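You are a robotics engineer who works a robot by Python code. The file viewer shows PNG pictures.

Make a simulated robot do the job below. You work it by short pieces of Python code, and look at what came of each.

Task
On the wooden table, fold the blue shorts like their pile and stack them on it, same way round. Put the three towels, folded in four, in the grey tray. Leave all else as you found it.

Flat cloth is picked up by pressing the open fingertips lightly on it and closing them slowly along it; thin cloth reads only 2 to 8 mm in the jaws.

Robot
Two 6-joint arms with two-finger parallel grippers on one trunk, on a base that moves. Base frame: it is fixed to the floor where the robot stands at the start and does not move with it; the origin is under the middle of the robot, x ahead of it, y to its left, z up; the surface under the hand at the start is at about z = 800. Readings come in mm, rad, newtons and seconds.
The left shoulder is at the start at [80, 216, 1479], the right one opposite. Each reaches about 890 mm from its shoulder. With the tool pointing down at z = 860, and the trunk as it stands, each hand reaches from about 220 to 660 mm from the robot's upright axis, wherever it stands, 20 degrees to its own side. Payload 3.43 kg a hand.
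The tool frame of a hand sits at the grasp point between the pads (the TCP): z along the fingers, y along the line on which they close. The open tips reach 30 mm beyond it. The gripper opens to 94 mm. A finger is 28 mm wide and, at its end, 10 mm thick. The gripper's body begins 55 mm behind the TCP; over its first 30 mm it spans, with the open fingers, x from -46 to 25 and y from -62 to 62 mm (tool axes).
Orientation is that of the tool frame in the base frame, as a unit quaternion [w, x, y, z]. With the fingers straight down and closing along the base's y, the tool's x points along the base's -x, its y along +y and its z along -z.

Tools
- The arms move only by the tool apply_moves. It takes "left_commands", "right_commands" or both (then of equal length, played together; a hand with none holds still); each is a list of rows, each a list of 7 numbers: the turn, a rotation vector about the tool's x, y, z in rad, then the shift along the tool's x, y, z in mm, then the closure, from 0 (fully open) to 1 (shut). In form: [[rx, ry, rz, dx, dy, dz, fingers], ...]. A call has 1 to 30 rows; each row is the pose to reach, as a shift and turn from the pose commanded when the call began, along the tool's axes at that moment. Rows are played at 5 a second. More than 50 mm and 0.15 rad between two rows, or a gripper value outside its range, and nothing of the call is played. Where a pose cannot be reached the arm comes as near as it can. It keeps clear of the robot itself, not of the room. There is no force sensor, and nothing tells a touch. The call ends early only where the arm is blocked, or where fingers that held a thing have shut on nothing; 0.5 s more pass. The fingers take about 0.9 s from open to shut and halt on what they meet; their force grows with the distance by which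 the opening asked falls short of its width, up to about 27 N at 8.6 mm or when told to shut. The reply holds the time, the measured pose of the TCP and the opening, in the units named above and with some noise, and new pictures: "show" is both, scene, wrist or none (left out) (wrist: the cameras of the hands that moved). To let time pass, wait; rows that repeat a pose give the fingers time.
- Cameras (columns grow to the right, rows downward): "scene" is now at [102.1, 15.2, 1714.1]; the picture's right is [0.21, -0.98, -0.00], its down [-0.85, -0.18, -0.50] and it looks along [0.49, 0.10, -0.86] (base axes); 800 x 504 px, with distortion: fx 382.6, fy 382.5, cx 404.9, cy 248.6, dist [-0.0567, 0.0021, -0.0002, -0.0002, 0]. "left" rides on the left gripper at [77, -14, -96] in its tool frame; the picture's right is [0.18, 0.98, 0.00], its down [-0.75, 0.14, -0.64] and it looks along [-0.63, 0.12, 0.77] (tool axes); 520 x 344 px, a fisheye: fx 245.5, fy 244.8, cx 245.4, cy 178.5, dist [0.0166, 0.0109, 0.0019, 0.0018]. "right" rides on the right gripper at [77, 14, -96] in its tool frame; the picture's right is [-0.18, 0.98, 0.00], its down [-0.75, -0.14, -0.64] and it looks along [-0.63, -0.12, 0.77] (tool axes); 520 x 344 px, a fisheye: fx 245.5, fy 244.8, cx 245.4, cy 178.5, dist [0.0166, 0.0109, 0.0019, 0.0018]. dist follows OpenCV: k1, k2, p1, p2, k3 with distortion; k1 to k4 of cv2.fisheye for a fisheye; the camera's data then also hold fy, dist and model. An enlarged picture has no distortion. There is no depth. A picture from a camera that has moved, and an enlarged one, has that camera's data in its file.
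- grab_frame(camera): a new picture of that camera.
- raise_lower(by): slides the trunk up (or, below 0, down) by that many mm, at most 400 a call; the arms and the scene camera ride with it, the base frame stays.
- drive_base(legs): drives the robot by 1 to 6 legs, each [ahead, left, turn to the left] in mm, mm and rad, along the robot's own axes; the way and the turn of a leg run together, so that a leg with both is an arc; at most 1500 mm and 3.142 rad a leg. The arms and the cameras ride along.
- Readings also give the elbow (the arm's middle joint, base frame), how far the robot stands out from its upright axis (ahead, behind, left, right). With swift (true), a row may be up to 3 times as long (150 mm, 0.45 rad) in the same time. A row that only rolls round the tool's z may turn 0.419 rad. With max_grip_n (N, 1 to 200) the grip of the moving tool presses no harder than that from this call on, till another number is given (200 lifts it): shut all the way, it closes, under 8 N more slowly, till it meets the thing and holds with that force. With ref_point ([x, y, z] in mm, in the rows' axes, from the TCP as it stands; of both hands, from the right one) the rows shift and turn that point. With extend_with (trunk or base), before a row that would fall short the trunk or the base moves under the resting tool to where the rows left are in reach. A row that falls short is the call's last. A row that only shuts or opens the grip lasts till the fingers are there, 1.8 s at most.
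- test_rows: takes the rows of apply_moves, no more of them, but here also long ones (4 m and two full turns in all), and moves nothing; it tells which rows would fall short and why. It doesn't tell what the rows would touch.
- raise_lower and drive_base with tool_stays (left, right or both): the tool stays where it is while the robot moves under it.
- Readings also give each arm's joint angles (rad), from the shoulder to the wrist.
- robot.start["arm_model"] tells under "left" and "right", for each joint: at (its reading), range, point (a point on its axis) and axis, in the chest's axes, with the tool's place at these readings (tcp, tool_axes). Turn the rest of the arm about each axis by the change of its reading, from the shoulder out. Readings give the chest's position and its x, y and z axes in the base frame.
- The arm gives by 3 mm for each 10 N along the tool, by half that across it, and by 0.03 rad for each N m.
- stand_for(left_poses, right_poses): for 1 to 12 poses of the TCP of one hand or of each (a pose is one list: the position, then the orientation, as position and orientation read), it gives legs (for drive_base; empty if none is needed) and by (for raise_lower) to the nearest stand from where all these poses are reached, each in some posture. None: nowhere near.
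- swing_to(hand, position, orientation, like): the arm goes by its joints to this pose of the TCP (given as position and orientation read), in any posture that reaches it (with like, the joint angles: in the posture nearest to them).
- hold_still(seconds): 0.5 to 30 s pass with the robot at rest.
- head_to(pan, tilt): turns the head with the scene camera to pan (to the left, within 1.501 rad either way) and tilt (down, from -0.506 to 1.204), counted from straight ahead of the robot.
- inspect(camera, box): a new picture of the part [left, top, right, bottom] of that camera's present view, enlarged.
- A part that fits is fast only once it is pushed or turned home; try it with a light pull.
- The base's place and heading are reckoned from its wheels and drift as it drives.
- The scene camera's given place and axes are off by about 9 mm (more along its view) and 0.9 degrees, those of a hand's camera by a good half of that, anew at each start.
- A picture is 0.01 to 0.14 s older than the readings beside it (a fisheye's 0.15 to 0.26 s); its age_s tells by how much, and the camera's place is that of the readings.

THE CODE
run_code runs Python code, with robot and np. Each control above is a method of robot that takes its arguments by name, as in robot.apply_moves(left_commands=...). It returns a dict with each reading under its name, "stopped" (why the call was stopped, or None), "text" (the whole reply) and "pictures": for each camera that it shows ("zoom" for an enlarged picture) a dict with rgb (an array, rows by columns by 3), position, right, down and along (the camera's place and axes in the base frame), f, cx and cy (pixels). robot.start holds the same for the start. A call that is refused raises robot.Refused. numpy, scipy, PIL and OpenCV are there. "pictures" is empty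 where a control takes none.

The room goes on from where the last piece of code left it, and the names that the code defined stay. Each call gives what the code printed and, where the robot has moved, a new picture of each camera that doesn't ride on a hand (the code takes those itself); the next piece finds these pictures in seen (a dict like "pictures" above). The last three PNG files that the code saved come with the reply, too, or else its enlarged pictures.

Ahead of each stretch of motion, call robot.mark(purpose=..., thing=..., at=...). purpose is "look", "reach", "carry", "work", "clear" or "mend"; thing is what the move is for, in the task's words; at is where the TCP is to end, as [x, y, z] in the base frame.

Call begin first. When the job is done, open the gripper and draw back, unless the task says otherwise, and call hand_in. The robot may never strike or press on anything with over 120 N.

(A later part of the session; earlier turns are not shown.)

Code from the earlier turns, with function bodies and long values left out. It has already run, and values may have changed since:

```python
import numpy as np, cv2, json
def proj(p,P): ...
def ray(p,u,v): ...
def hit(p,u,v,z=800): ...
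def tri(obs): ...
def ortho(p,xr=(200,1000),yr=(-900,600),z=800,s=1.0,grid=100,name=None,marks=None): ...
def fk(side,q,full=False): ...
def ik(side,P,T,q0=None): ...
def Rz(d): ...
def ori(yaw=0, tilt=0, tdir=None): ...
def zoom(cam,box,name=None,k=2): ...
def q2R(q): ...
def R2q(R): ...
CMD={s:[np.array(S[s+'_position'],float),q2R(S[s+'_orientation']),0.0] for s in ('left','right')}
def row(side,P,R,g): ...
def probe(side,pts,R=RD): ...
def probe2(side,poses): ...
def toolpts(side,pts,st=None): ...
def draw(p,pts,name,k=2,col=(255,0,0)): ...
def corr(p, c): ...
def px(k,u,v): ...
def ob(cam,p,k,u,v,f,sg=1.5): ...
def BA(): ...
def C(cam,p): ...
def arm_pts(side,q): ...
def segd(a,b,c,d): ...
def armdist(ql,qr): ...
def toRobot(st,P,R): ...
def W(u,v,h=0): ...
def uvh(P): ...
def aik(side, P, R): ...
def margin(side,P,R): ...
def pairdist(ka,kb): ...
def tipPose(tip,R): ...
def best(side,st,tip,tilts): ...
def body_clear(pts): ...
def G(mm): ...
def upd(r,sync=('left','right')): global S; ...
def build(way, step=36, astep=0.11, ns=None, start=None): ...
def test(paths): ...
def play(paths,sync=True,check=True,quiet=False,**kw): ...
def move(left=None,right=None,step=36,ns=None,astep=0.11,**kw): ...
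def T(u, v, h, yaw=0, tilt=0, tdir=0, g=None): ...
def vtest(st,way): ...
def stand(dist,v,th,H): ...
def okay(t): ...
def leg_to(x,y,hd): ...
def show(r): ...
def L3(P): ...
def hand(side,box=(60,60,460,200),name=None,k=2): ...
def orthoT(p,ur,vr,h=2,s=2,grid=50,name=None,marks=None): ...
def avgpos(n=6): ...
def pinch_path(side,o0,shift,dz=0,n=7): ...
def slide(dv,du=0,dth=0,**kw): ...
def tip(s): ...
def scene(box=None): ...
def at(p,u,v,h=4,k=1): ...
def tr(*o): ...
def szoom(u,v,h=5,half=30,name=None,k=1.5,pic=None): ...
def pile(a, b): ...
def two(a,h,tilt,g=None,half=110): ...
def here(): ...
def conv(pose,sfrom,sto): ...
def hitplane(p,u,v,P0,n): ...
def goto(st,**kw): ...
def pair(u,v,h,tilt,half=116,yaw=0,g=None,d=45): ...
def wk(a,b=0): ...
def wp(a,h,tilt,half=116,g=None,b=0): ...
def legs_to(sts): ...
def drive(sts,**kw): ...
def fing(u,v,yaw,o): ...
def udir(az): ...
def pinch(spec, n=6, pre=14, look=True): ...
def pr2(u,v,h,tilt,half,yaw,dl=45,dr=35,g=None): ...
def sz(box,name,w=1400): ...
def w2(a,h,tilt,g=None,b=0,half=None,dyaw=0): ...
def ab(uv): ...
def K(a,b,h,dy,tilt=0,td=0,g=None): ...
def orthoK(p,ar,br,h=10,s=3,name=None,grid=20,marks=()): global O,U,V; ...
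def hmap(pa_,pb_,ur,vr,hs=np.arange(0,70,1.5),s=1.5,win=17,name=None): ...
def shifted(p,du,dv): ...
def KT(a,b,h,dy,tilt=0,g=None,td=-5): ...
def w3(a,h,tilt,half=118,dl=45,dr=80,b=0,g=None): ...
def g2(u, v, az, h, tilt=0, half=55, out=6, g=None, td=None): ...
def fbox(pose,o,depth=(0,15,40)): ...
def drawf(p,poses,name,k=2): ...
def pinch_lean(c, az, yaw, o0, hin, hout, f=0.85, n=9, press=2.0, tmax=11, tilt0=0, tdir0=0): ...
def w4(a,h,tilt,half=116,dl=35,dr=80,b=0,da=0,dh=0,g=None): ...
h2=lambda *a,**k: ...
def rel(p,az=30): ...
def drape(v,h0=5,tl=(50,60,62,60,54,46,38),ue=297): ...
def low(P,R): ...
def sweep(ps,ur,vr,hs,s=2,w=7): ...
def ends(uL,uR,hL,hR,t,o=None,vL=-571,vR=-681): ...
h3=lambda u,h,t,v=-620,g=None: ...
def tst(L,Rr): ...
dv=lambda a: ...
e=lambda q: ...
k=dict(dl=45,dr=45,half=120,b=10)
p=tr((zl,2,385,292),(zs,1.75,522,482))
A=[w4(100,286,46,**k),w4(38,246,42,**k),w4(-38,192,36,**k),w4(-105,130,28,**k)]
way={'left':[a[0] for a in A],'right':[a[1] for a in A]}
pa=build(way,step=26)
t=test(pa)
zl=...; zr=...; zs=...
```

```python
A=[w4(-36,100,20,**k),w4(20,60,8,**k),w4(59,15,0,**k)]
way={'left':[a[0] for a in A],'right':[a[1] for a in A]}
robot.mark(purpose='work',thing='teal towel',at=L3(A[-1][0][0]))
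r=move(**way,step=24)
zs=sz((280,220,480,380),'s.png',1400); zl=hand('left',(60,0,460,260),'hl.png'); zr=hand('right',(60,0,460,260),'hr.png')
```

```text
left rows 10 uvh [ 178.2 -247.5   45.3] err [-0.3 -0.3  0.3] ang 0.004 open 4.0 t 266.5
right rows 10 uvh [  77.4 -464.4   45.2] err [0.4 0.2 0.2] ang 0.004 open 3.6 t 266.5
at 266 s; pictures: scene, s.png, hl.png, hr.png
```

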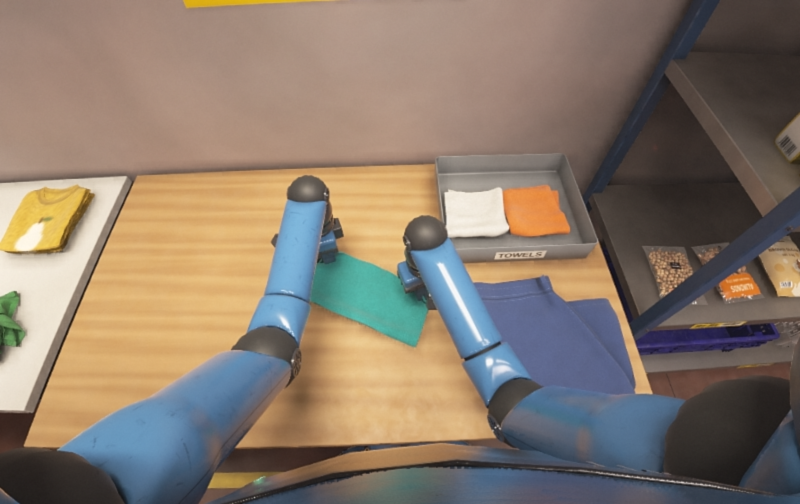

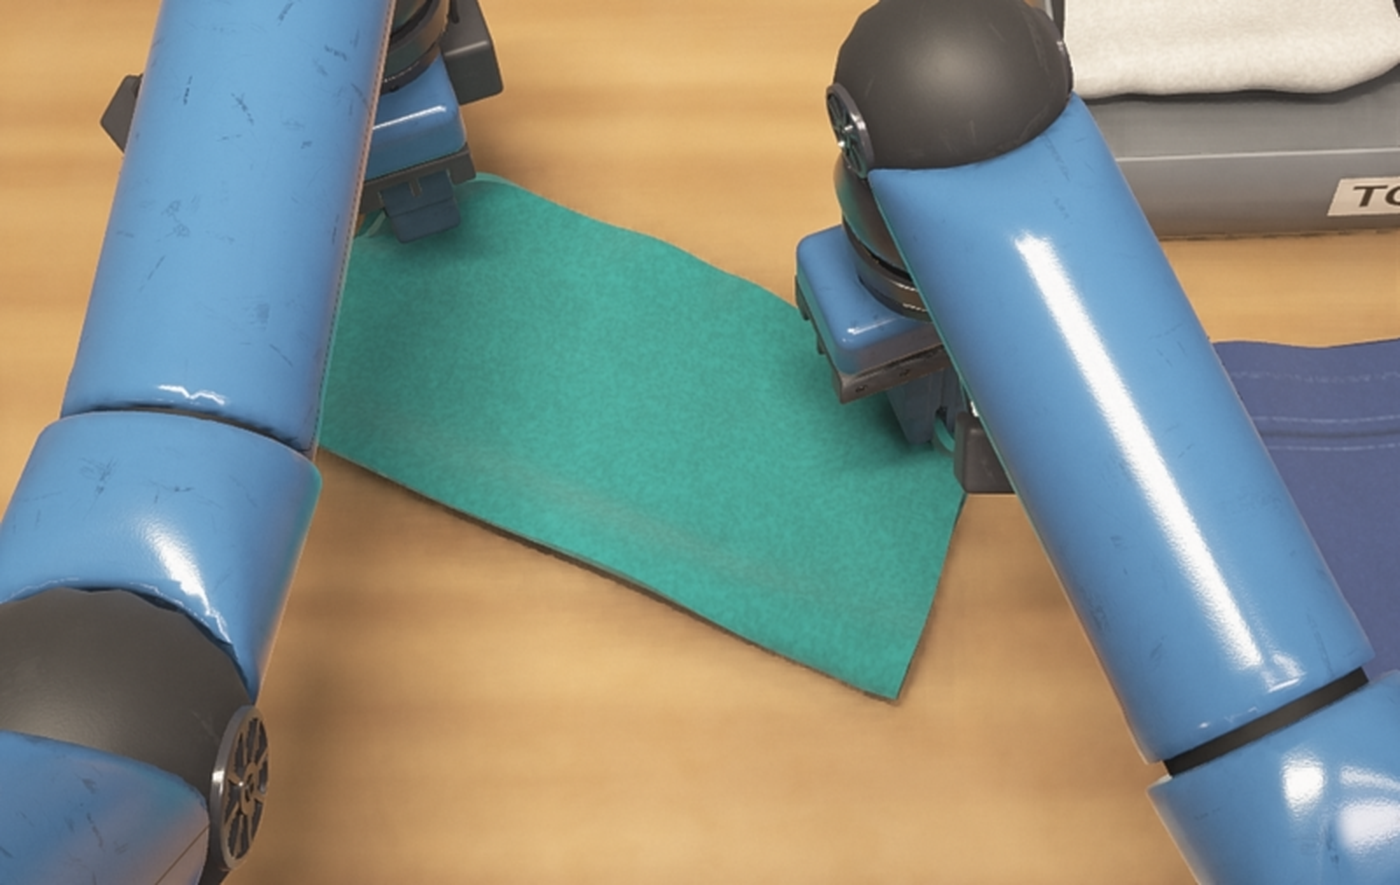

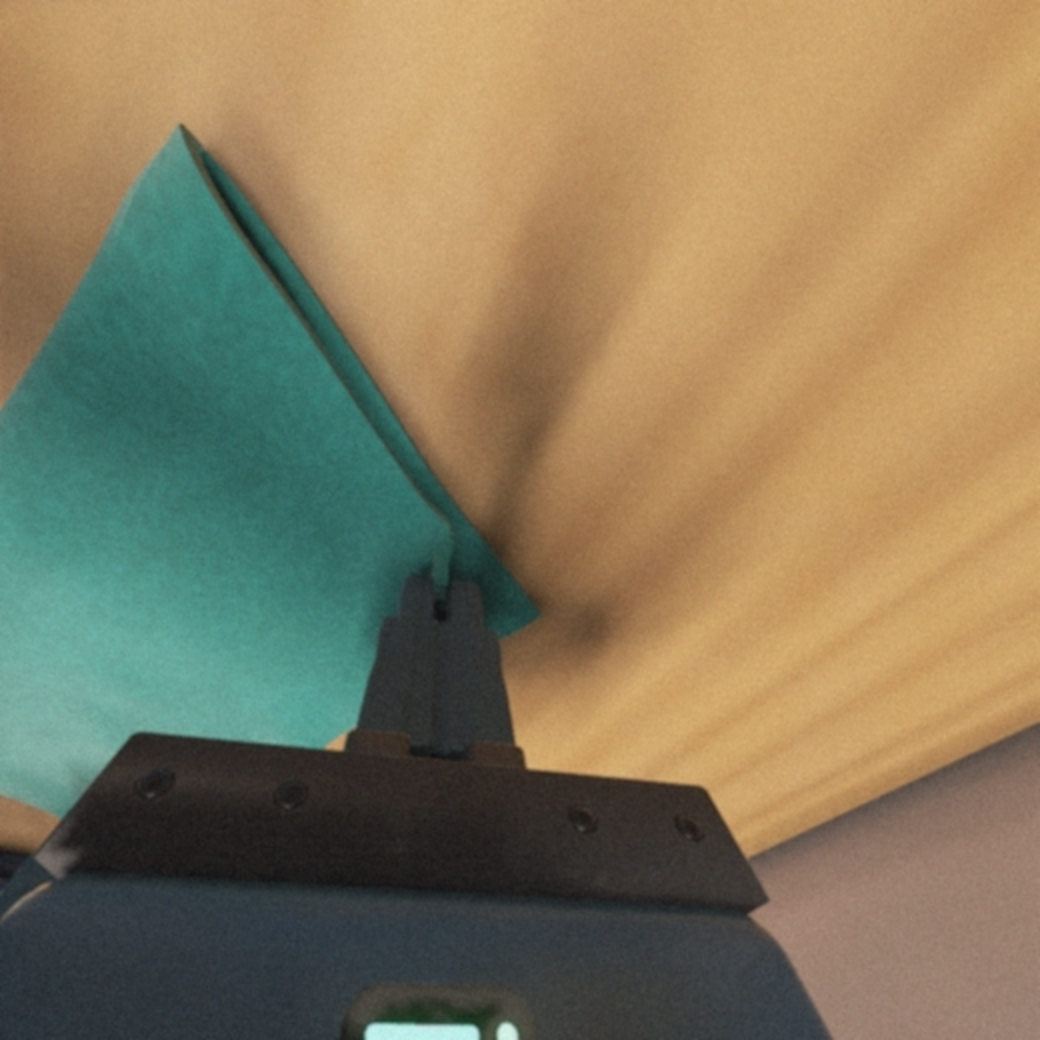

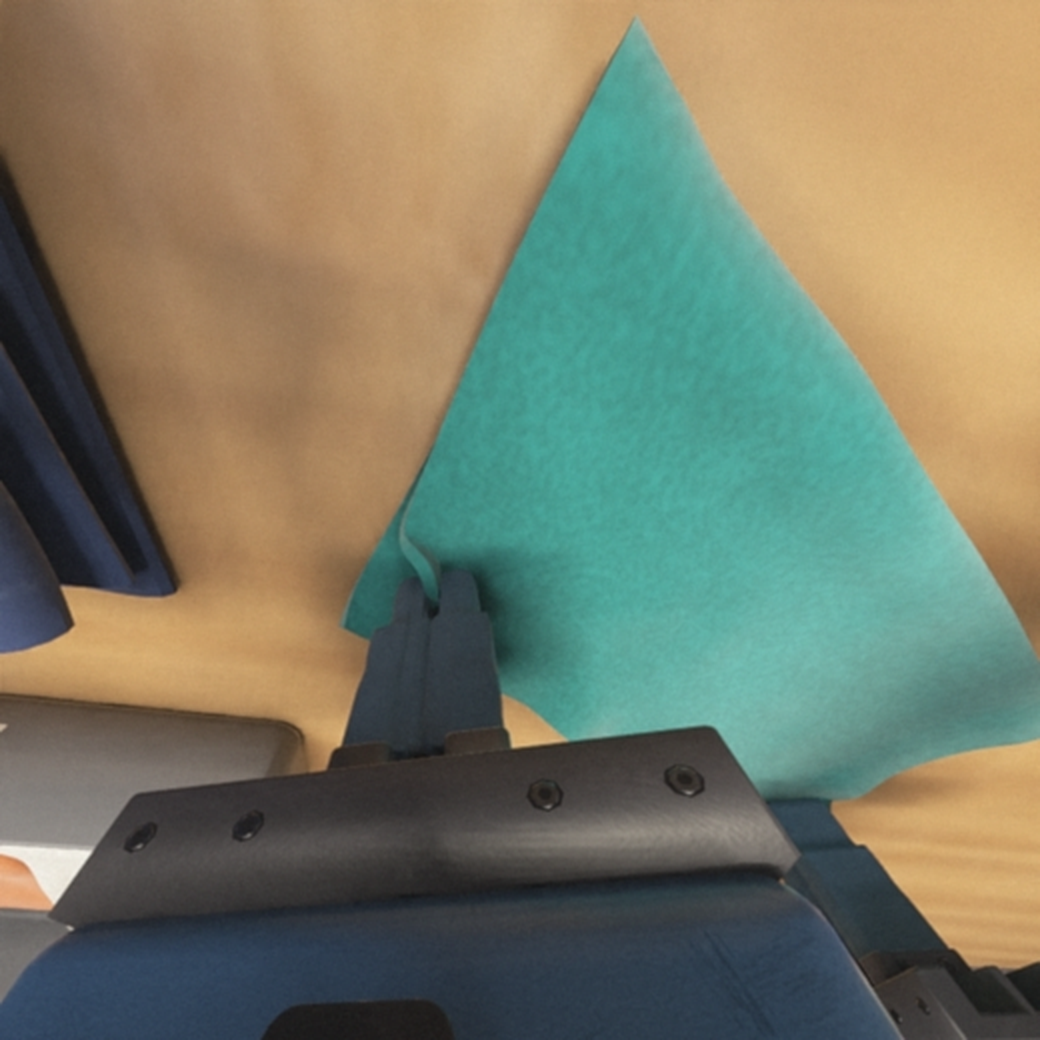

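```python
A=[(KT(59+13,130+13,16,-45,0,G(54)),KT(59+13,-110-13,16,45,0,G(54))),(KT(59+16,130+16,34,-45,2,G(62)),KT(59+16,-110-16,34,47,2,G(62))),(KT(25,108,80,-28,12),KT(75,-95,80,80,12))]
way={'left':[a[0] for a in A],'right':[a[1] for a in A]}
robot.mark(purpose='clear',thing='teal towel',at=L3(A[-1][0][0]))
r=move(**way,step=30,ns=[4,1,0],sync=False)
zs=sz((280,220,480,380),'s.png',1400); zl=hand('left',(60,0,460,260),'hl.png'); zr=hand('right',(60,0,460,260),'hr.png')
```

```text
left rows 11 uvh [ 131.4 -251.6  108.9] err [-0.6  0.6 -0.4] ang 0.011 open 61.9 t 269.0
right rows 11 uvh [  91.6 -456.8  109. ] err [ 0.   0.5 -0.3] ang 0.008 open 61.5 t 269.0
at 269 s; pictures: scene, s.png, hl.png, hr.png
```

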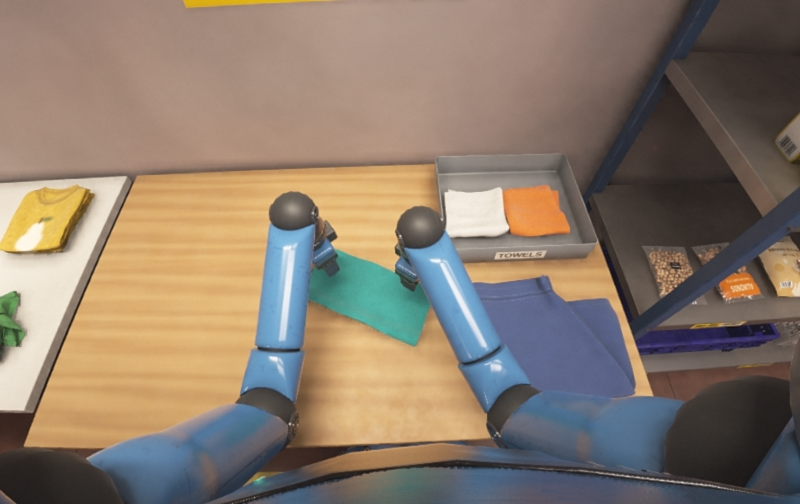

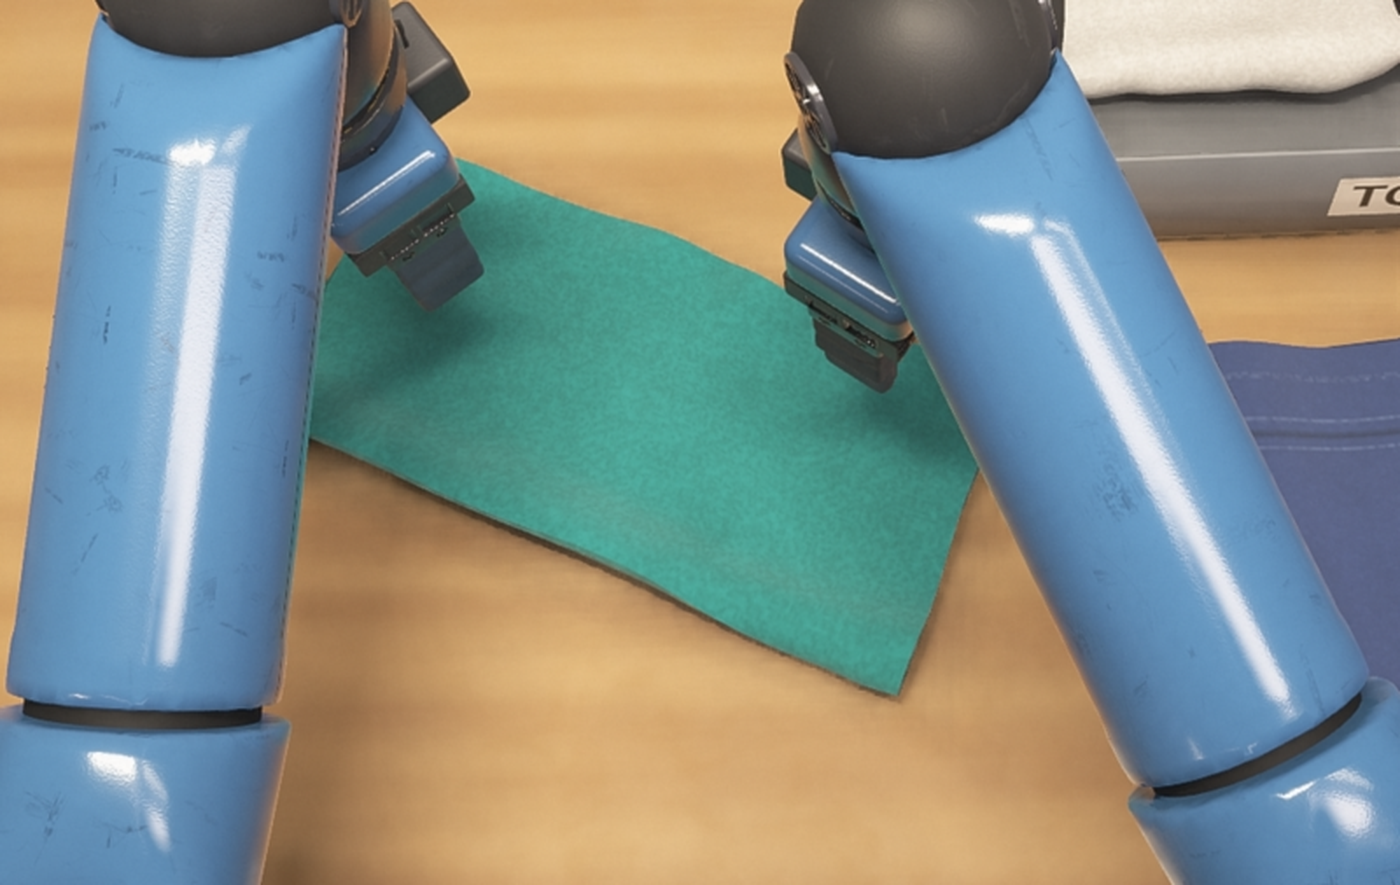

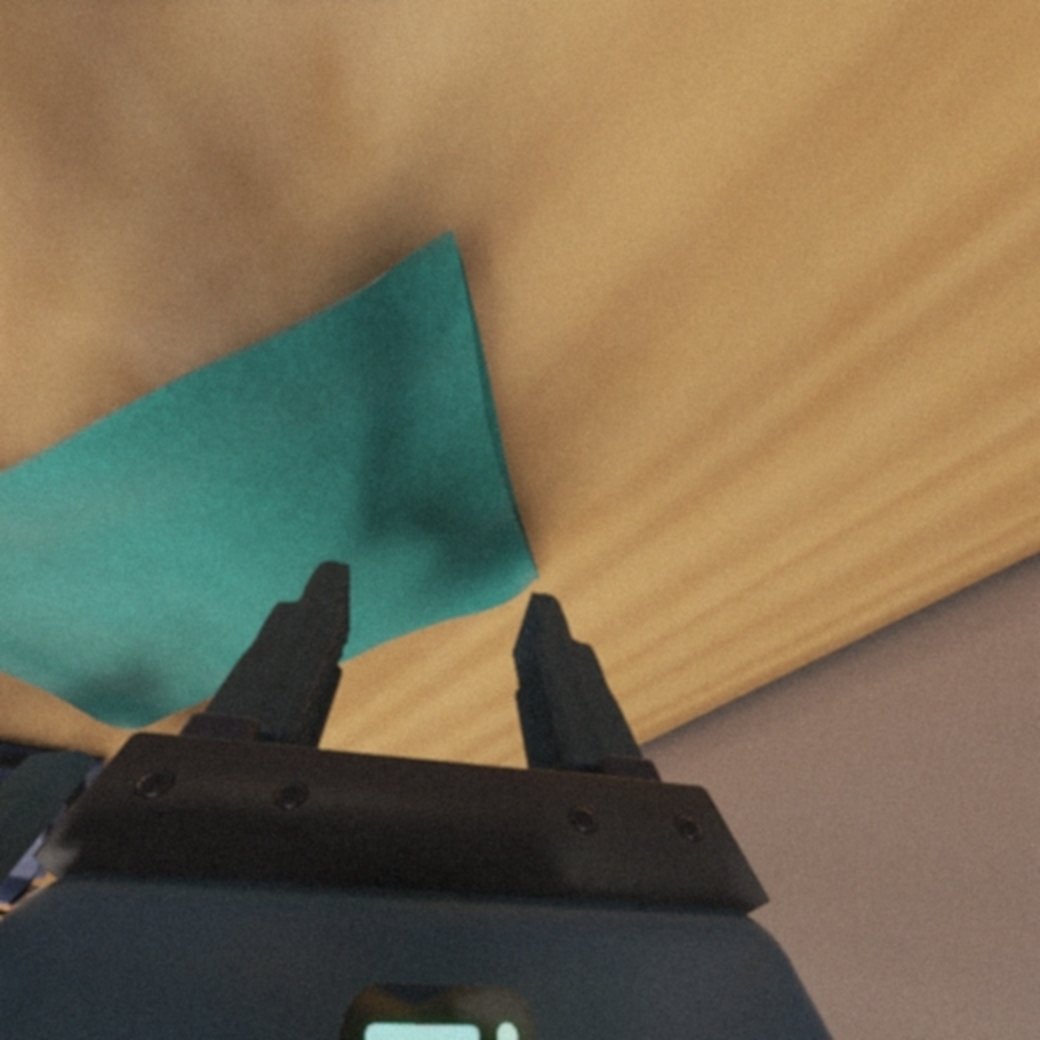

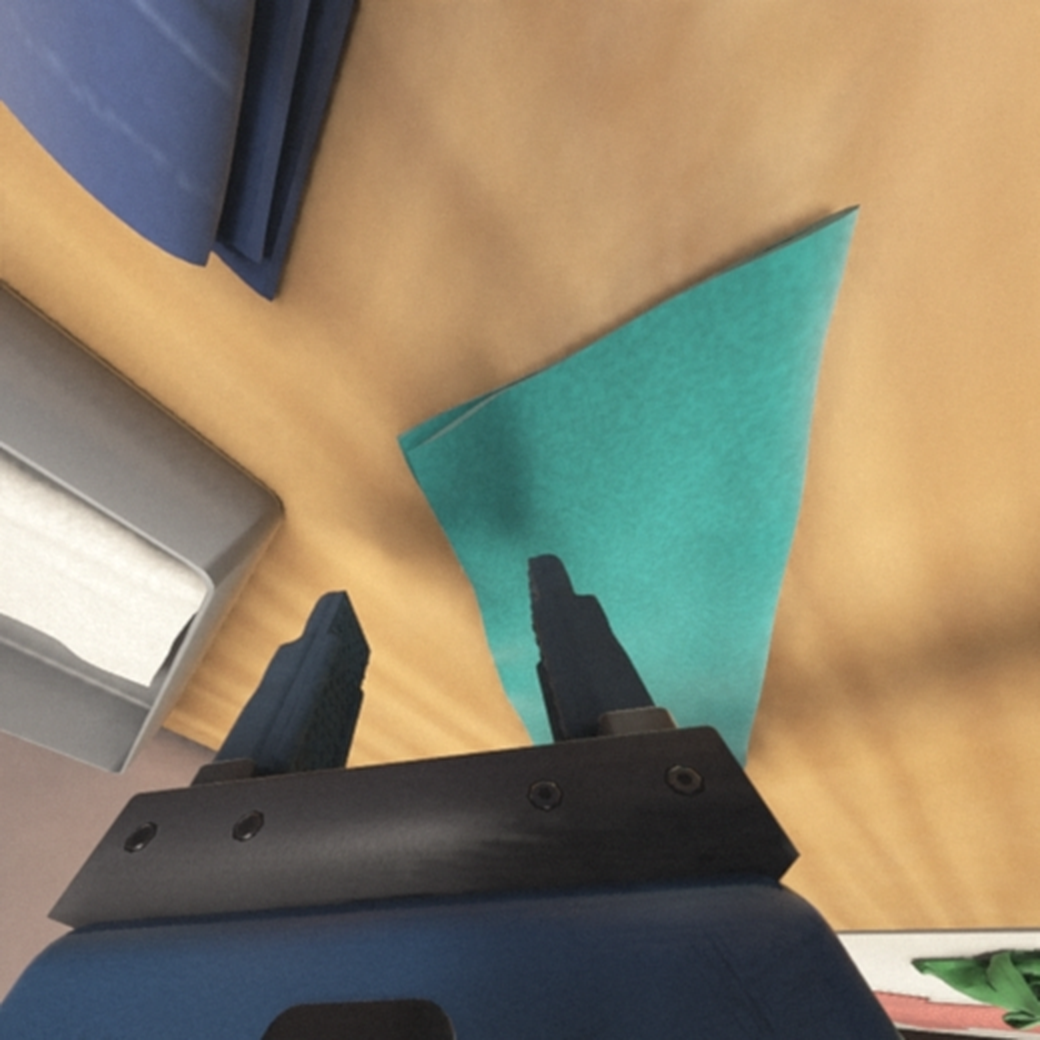

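```python
for q in [(452,232),(537,578),(200,370),(340,662)]: print('l',q,np.round(ab(at(zl,*q,9,2)[:2]),1))
for q in [(398,438),(410,451),(858,206),(505,690),(775,620)]: print('r',q,np.round(ab(at(zr,*q,9,2)[:2]),1))
for q in [(898,694),(312,438),(580,555),(700,248),(460,158)]: print('s',q,np.round(ab(at(zs,*q,9,1.75)[:2]),1))
```

```text
l (452, 232) [-56.7 150.1]
l (537, 578) [ 85.2 155.6]
l (200, 370) [-53.5  55.6]
l (340, 662) [98.1 21.5]
r (398, 438) [  92.5 -136.7]
r (410, 451) [  89.9 -131.3]
r (858, 206) [ -55.9 -147.4]
r (505, 690) [93.4 29.2]
r (775, 620) [-58.1   1.6]
s (898, 694) [ -54.1 -146.6]
s (312, 438) [-52.2 119.1]
s (580, 555) [-53.   -7.1]
s (700, 248) [94.2 10.8]
s (460, 158) [ 93.5 130.8]
at 269 s; pictures: none, as the robot has not moved
```

```python
cT=wk(17.5,6.3); azT=68.8
h2=lambda *a,**k: g2(*a,half=53,**k)
v_=-620
D=[h2(250,-520,15,225,46),h2(380,v_+10,0,205,60),h2(412,v_,0,172,66),h2(398,v_,0,152,66),h2(370,v_,0,140,62),h2(330,v_,0,116,52),h2(290,v_,0,82,40),h2(255,v_,0,48,25)]
print(tst([a[0] for a in D],[a[1] for a in D]))
for s in CMD: CMD[s][2]=G(72)
A=[(KT(-20,60,72,-12,14),KT(85,-55,72,128,14)),g2(*cT,azT,42,6,half=54,td=10),g2(*cT,azT,6.3,half=53)]
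way={'left':[a[0] for a in A],'right':[a[1] for a in A]}
pa=build(way,step=30,ns=[0,0,3]); t=test(pa); print(okay(t),len(pa['left']))
if okay(t):
    robot.mark(purpose='reach',thing='teal towel',at=L3(A[-1][0][0]))
    r=play(pa,sync=False); print(tip('left'),tip('right'))
    zl=hand('left',(110,60,400,260),'hl.png'); zr=hand('right',(110,60,400,260),'hr.png')
else: print(t)
```

```text
left hand would fall short: row 3, 4 (row 3: the arm is stretched; short by 16.0 mm and 0.035 rad; the last pose is in reach with the trunk moved by -250.0 mm; with extend_with the robot looks for a place from which the rows are i
True 21
left rows 21 uvh [  35.9 -320.1   38.3] err [-0.2  1.3  2.2] ang 0.005 open 71.8 t 273.5
right rows 21 uvh [ 140.9 -361.2   39.2] err [0.1 0.7 3.1] ang 0.002 open 71.6 t 273.5
[  38.93748544 -321.32837679    8.4786207 ] [ 138.01442731 -360.10531469    9.3585688 ]
at 273 s; pictures: scene, hl.png, hr.png
```

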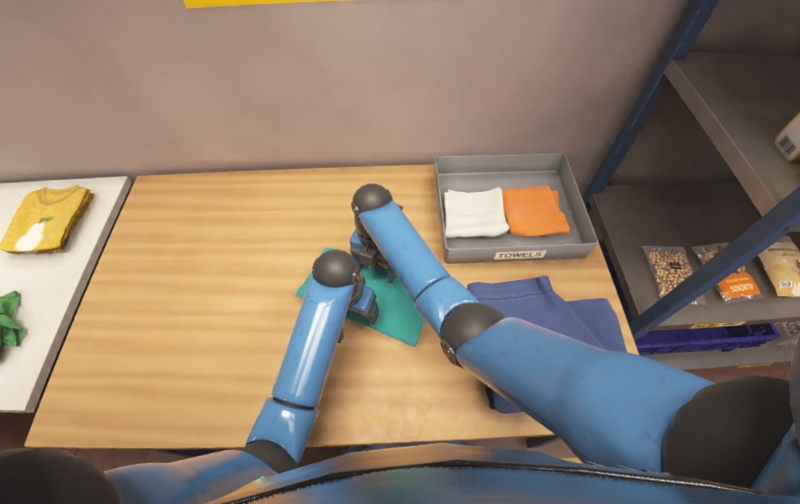

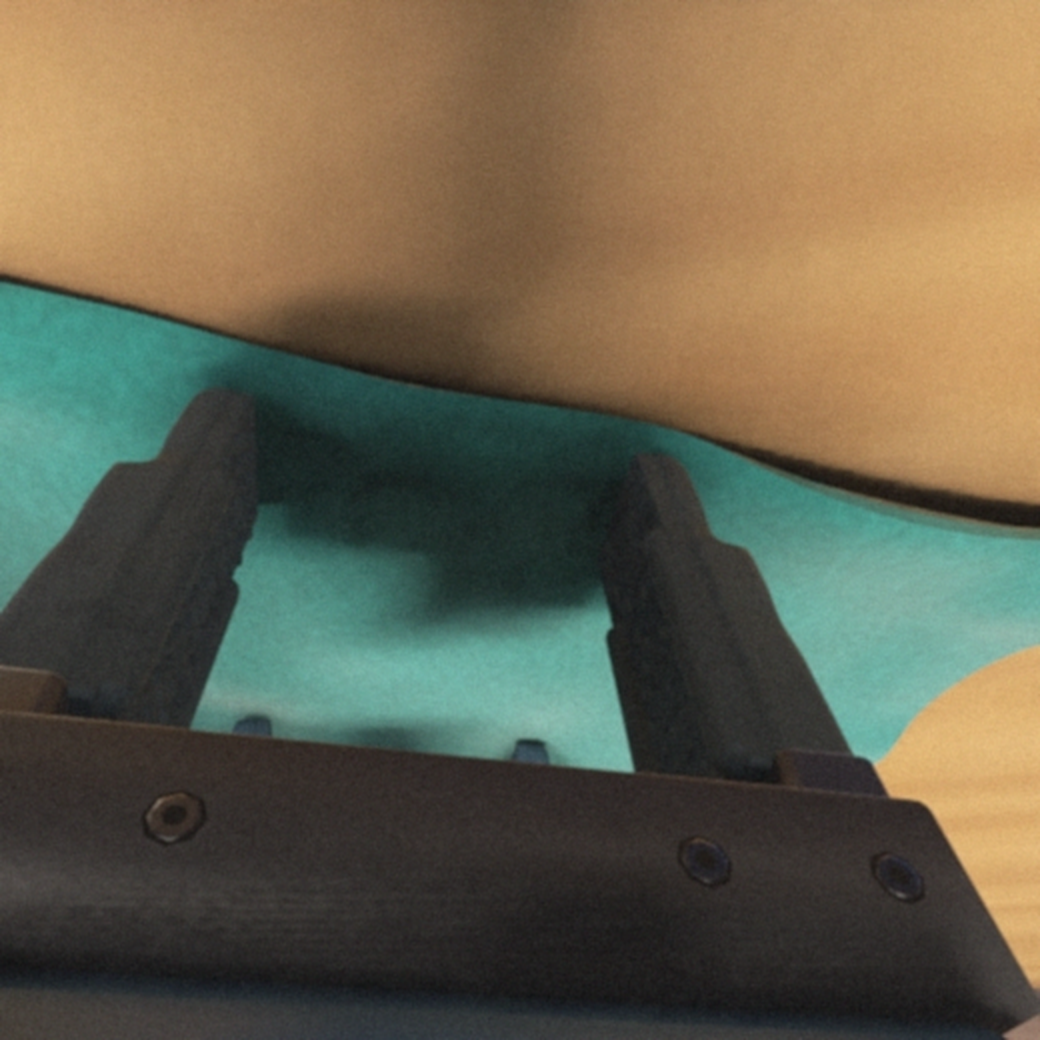

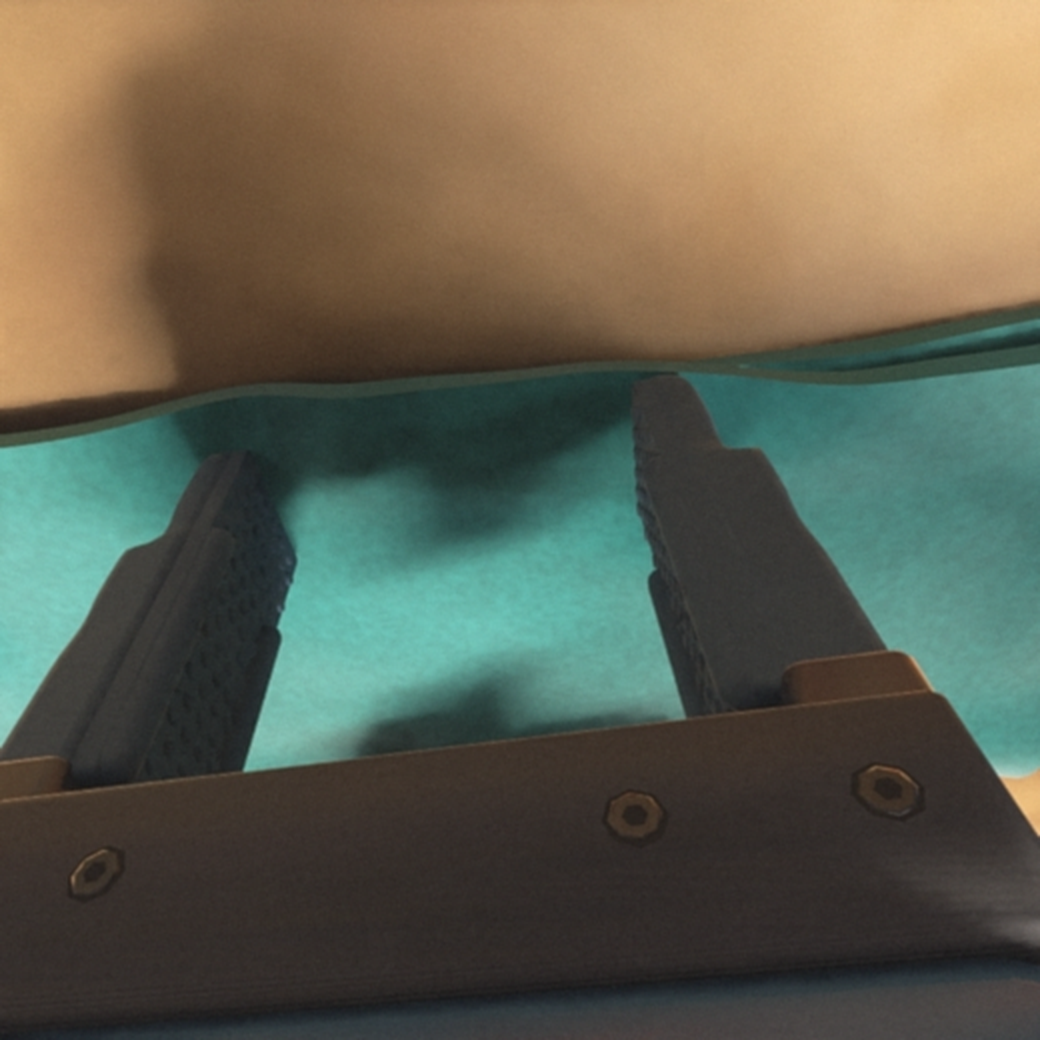

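```python
robot.mark(purpose='work',thing='teal towel',at=L3(CMD['left'][0]))
r=play({'left':pinch_path('left',72,np.zeros(3),-0.5,10),'right':pinch_path('right',72,np.zeros(3),0,10)},sync=False)
zl=hand('left',(110,60,400,260),'hl.png'); zr=hand('right',(110,60,400,260),'hr.png')
```

```text
left rows 11 uvh [  36.6 -319.8   39.4] err [0.5 1.5 3.8] ang 0.011 open 9.7 t 277.8
right rows 11 uvh [ 140.7 -361.4   38.8] err [-0.1  0.6  2.7] ang 0.007 open 8.6 t 277.8
at 278 s; pictures: scene, hl.png, hr.png
```

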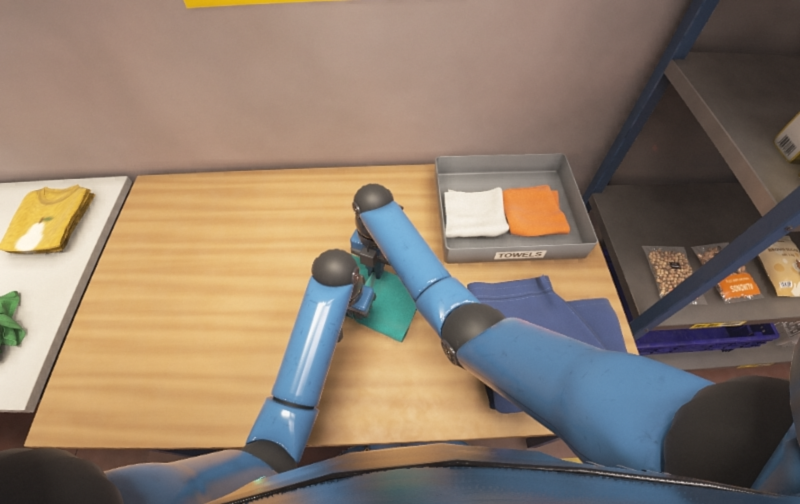

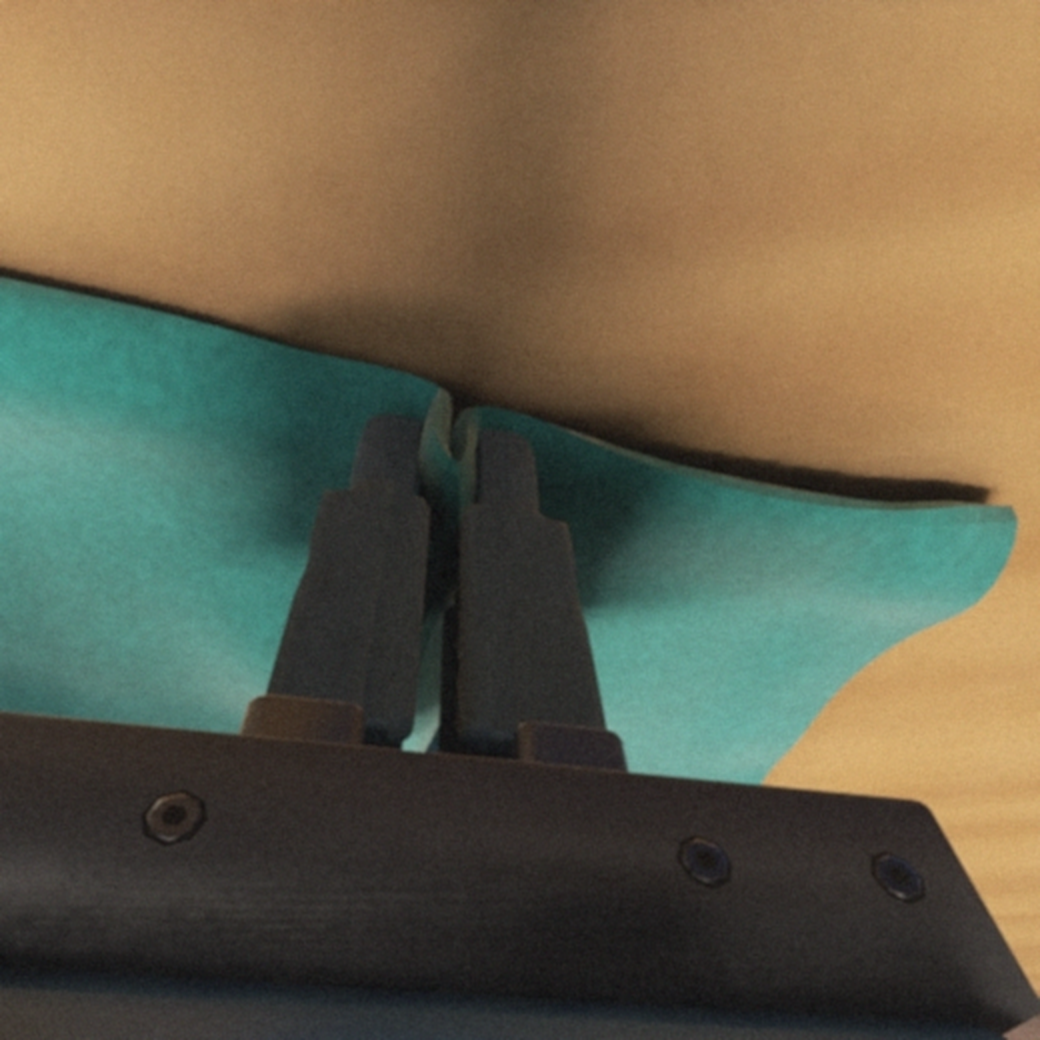

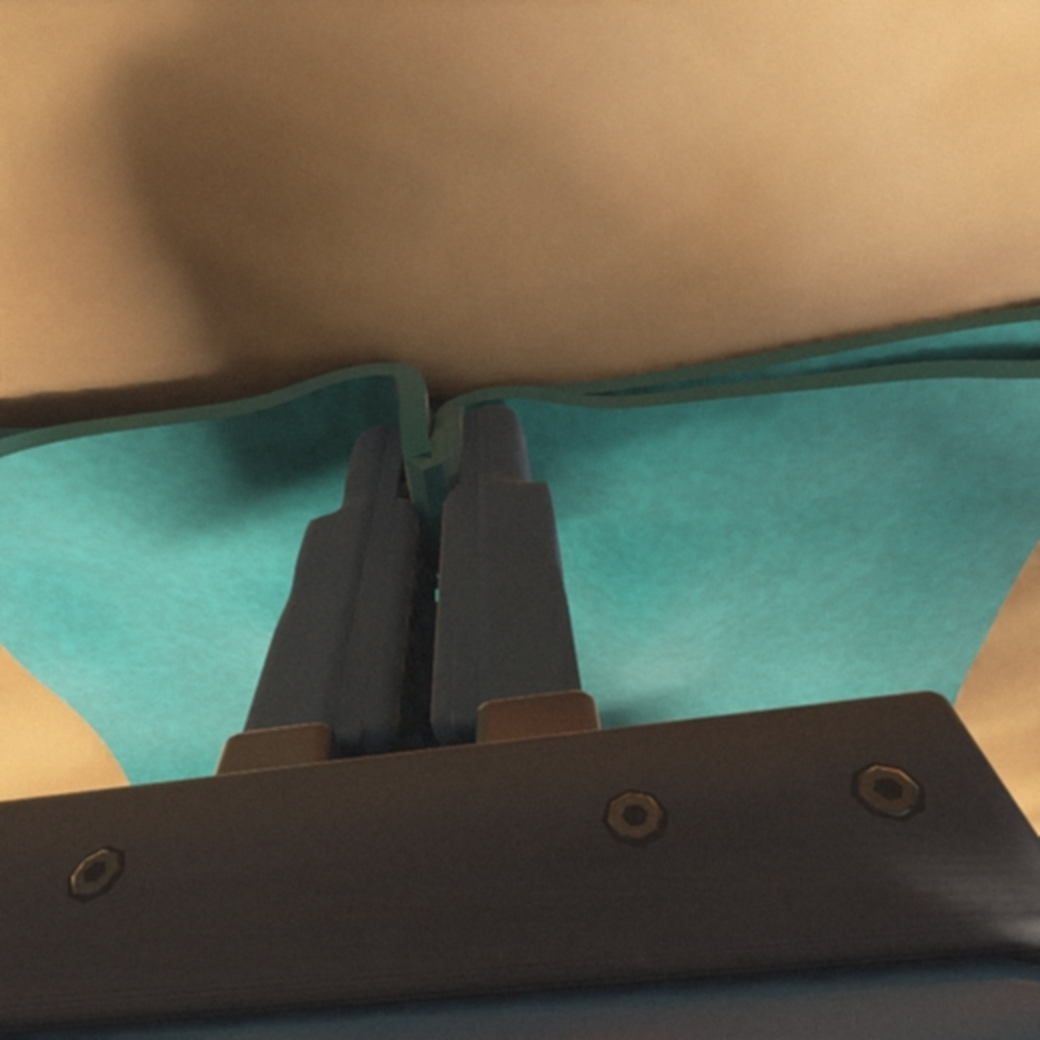

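```python
A=[h2(*cT,azT,60,10,td=30),h2(*cT,66,110,20,td=30),h2(cT[0]+15,cT[1]-5,50,165,30,td=25),h2(cT[0]+55,cT[1]-25,26,218,44)]
way={'left':[a[0] for a in A],'right':[a[1] for a in A]}
robot.mark(purpose='work',thing='teal towel',at=L3(A[-1][0][0]))
r=move(**way,step=28)
zl=hand('left',(100,40,400,260),'hl.png'); zr=hand('right',(130,40,430,260),'hr.png'); zs=sz((280,150,480,320),'s.png')
```

```text
left rows 12 uvh [  99.6 -323.9  239. ] err [-0.6  1.5 -0.5] ang 0.008 open 9.2 t 280.7
right rows 12 uvh [ 149.9 -425.4  238.6] err [ 0.4  0.8 -0.9] ang 0.009 open 8.2 t 280.7
at 281 s; pictures: scene, hl.png, hr.png, s.png
```

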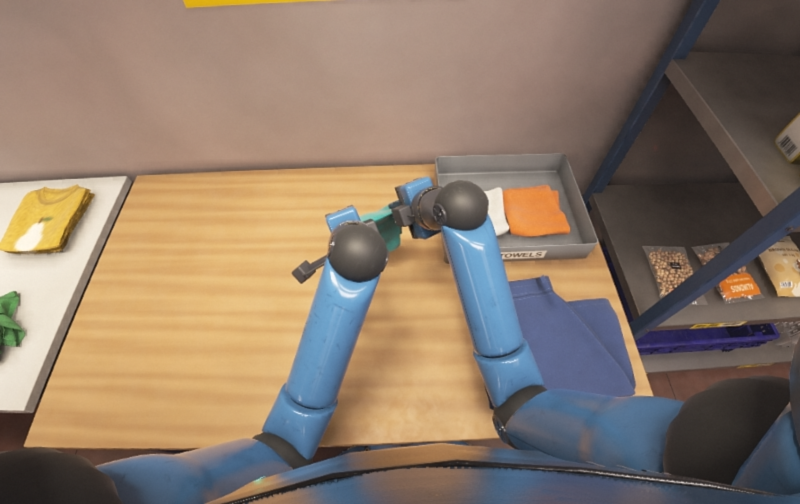

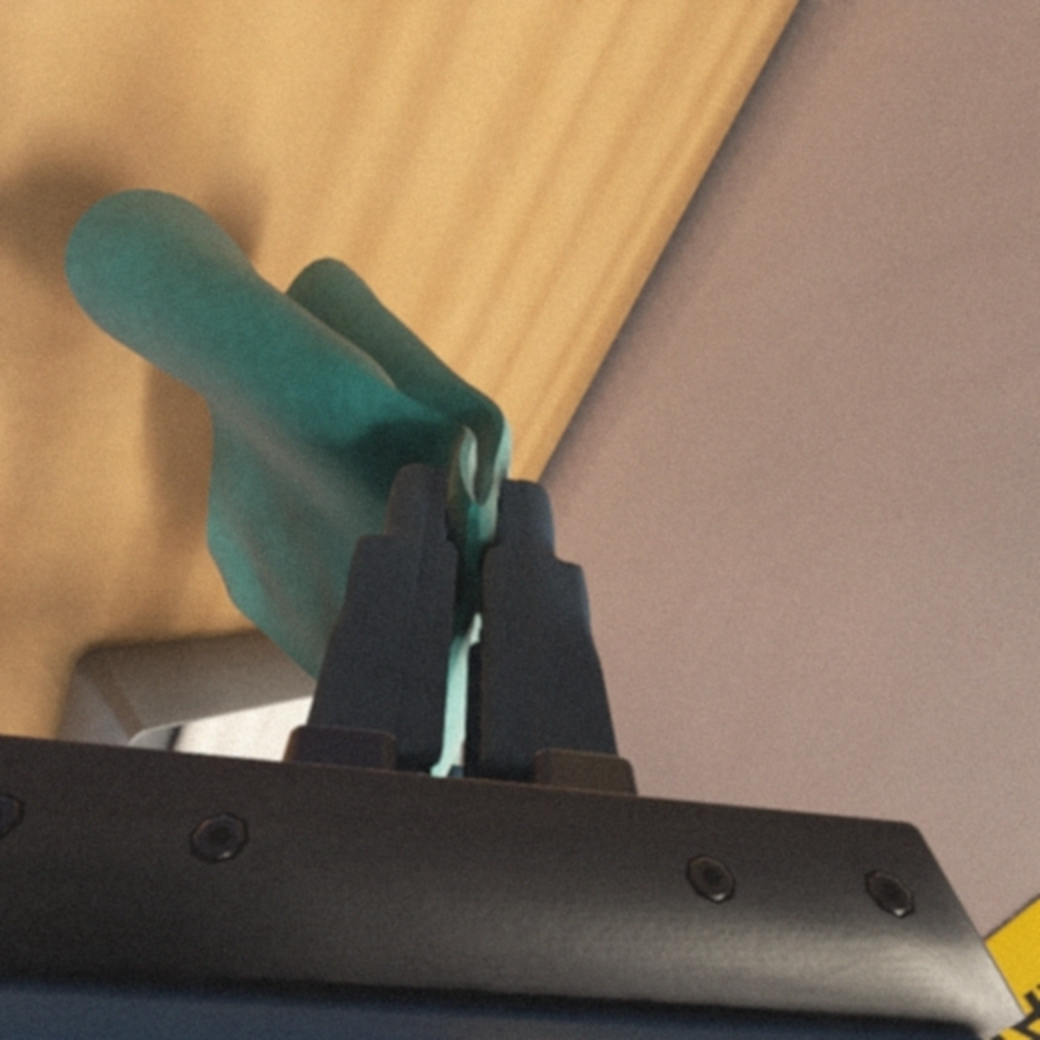

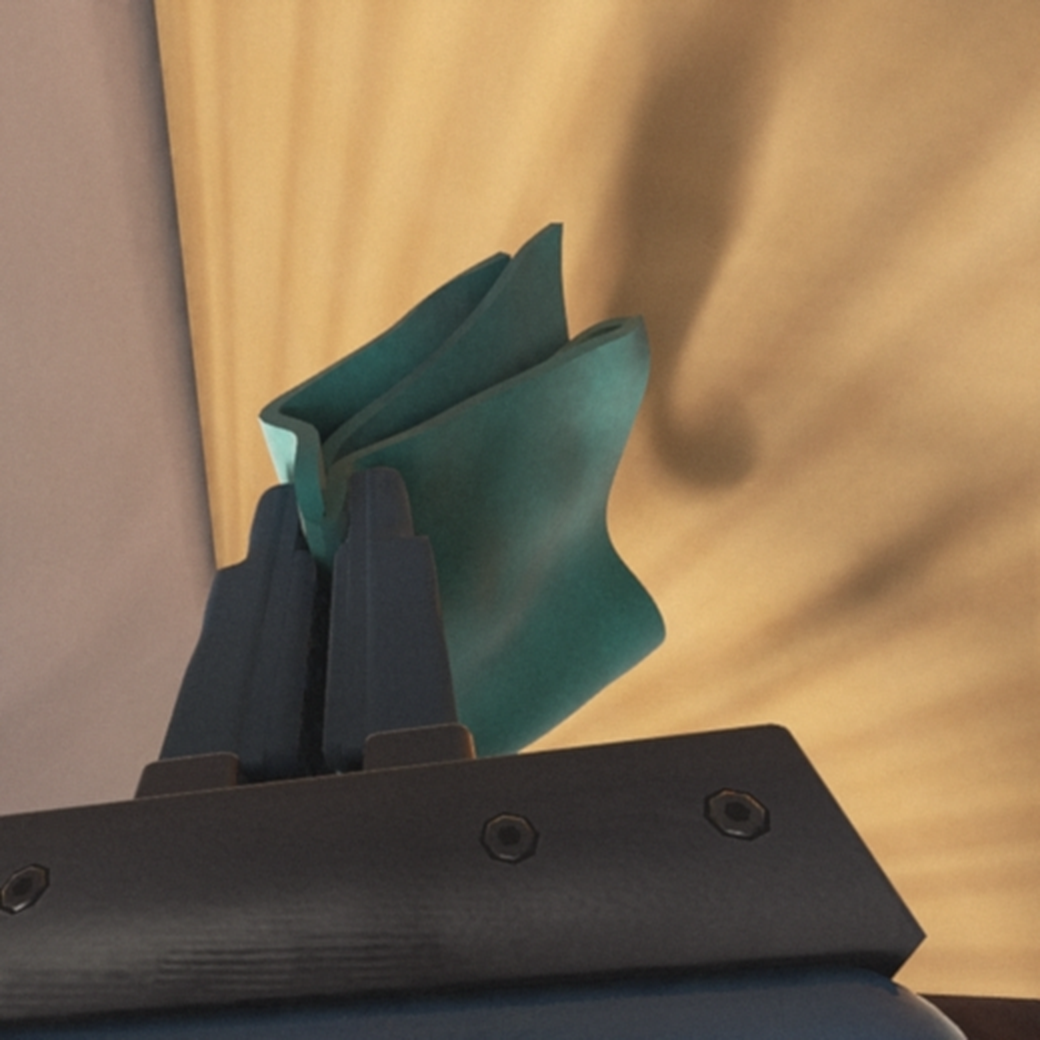

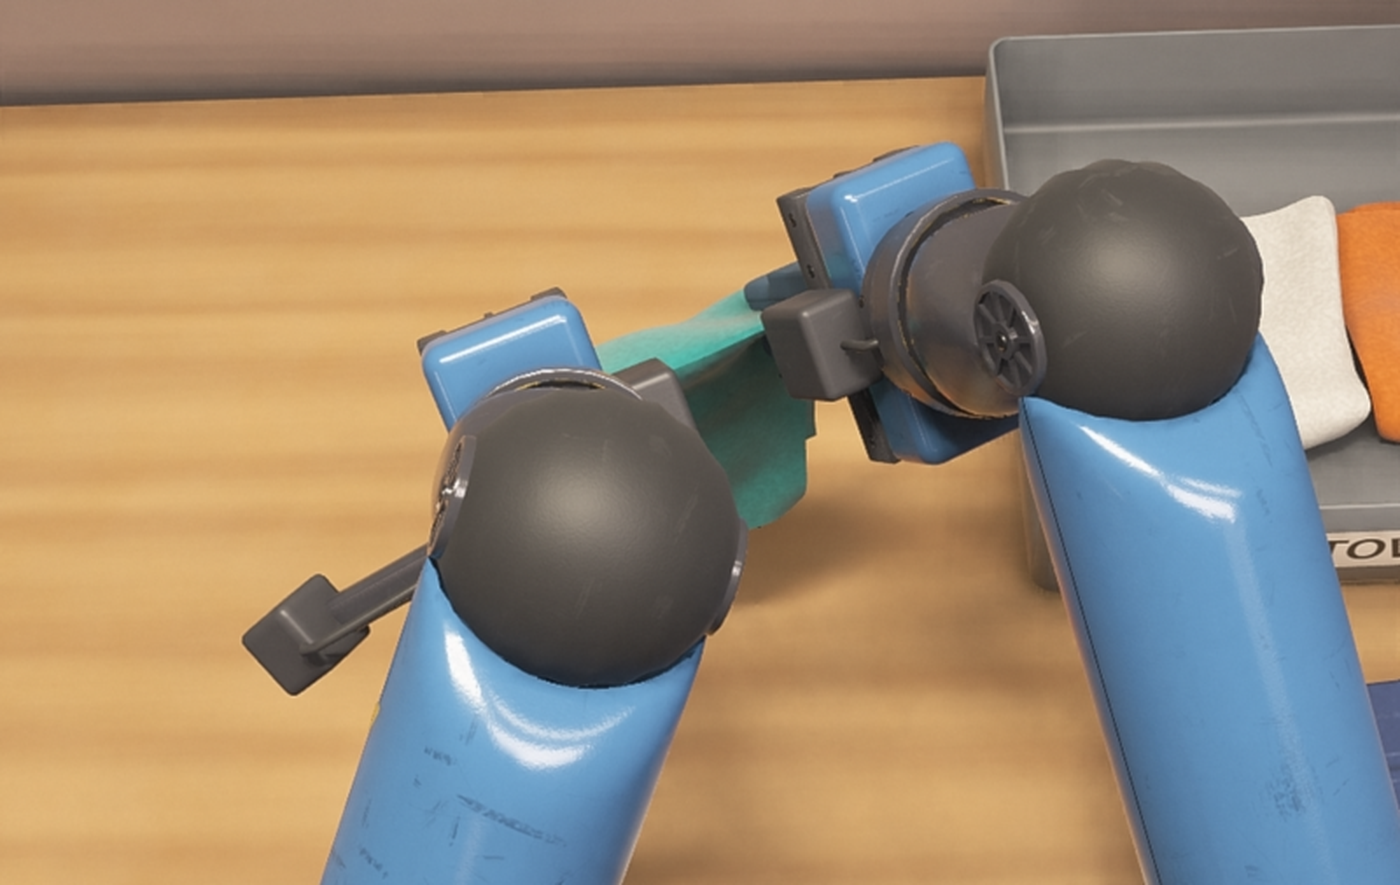

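```python
for nm,o in [('near fold',[(zl,2,75,240),(zr,2,665,632)]),('near open',[(zr,2,642,320),(zs,1.75,805,490)]),('far open',[(zr,2,560,224),(zs,1.75,816,434)])]:
    p=tr(*o); print(nm,p,rel(p[0],26))
robot.mark(purpose='carry',thing='teal towel',at=L3(h2(255,-620,0,48,25)[0][0]))
r=drive([stand(176,-520,-4,1360)]); print(tip('left'),tip('right'))
A=[h2(260,-592,6,222,52),h2(385,-618,0,196,62)]
r=move(left=[a[0] for a in A],right=[a[1] for a in A],step=34)
zl=hand('left',(60,0,400,260),'hl.png'); zr=hand('right',(130,0,470,260),'hr.png'); zs=sz((340,130,520,270),'s.png')
```

```text
near fold (array([  86.5, -314.7,   91.6]), array([2.5, 2.5])) [ -29.   71. -126.]
near open (array([ 158.9, -420.4,  101.4]), array([0.2, 0.1])) [ -10.  -56. -116.]
far open (array([ 195.6, -425. ,   91.9]), array([1.2, 1.2])) [  21.  -76. -125.]
None base [-403. -522.] -3.9 H 1359.3 t 283.2
[ 129.96555401 -488.1500528   217.98791858] [ 163.49160368 -589.58538222  217.26384405]
left rows 8 uvh [ 359.3 -559.9  210.3] err [0.8 1.9 0.3] ang 0.004 open 9.2 t 286.1
right rows 8 uvh [ 358.6 -673.   209.6] err [ 0.1  1.2 -0.4] ang 0.006 open 8.0 t 286.1
at 289 s; pictures: scene, hl.png, hr.png, s.png
```

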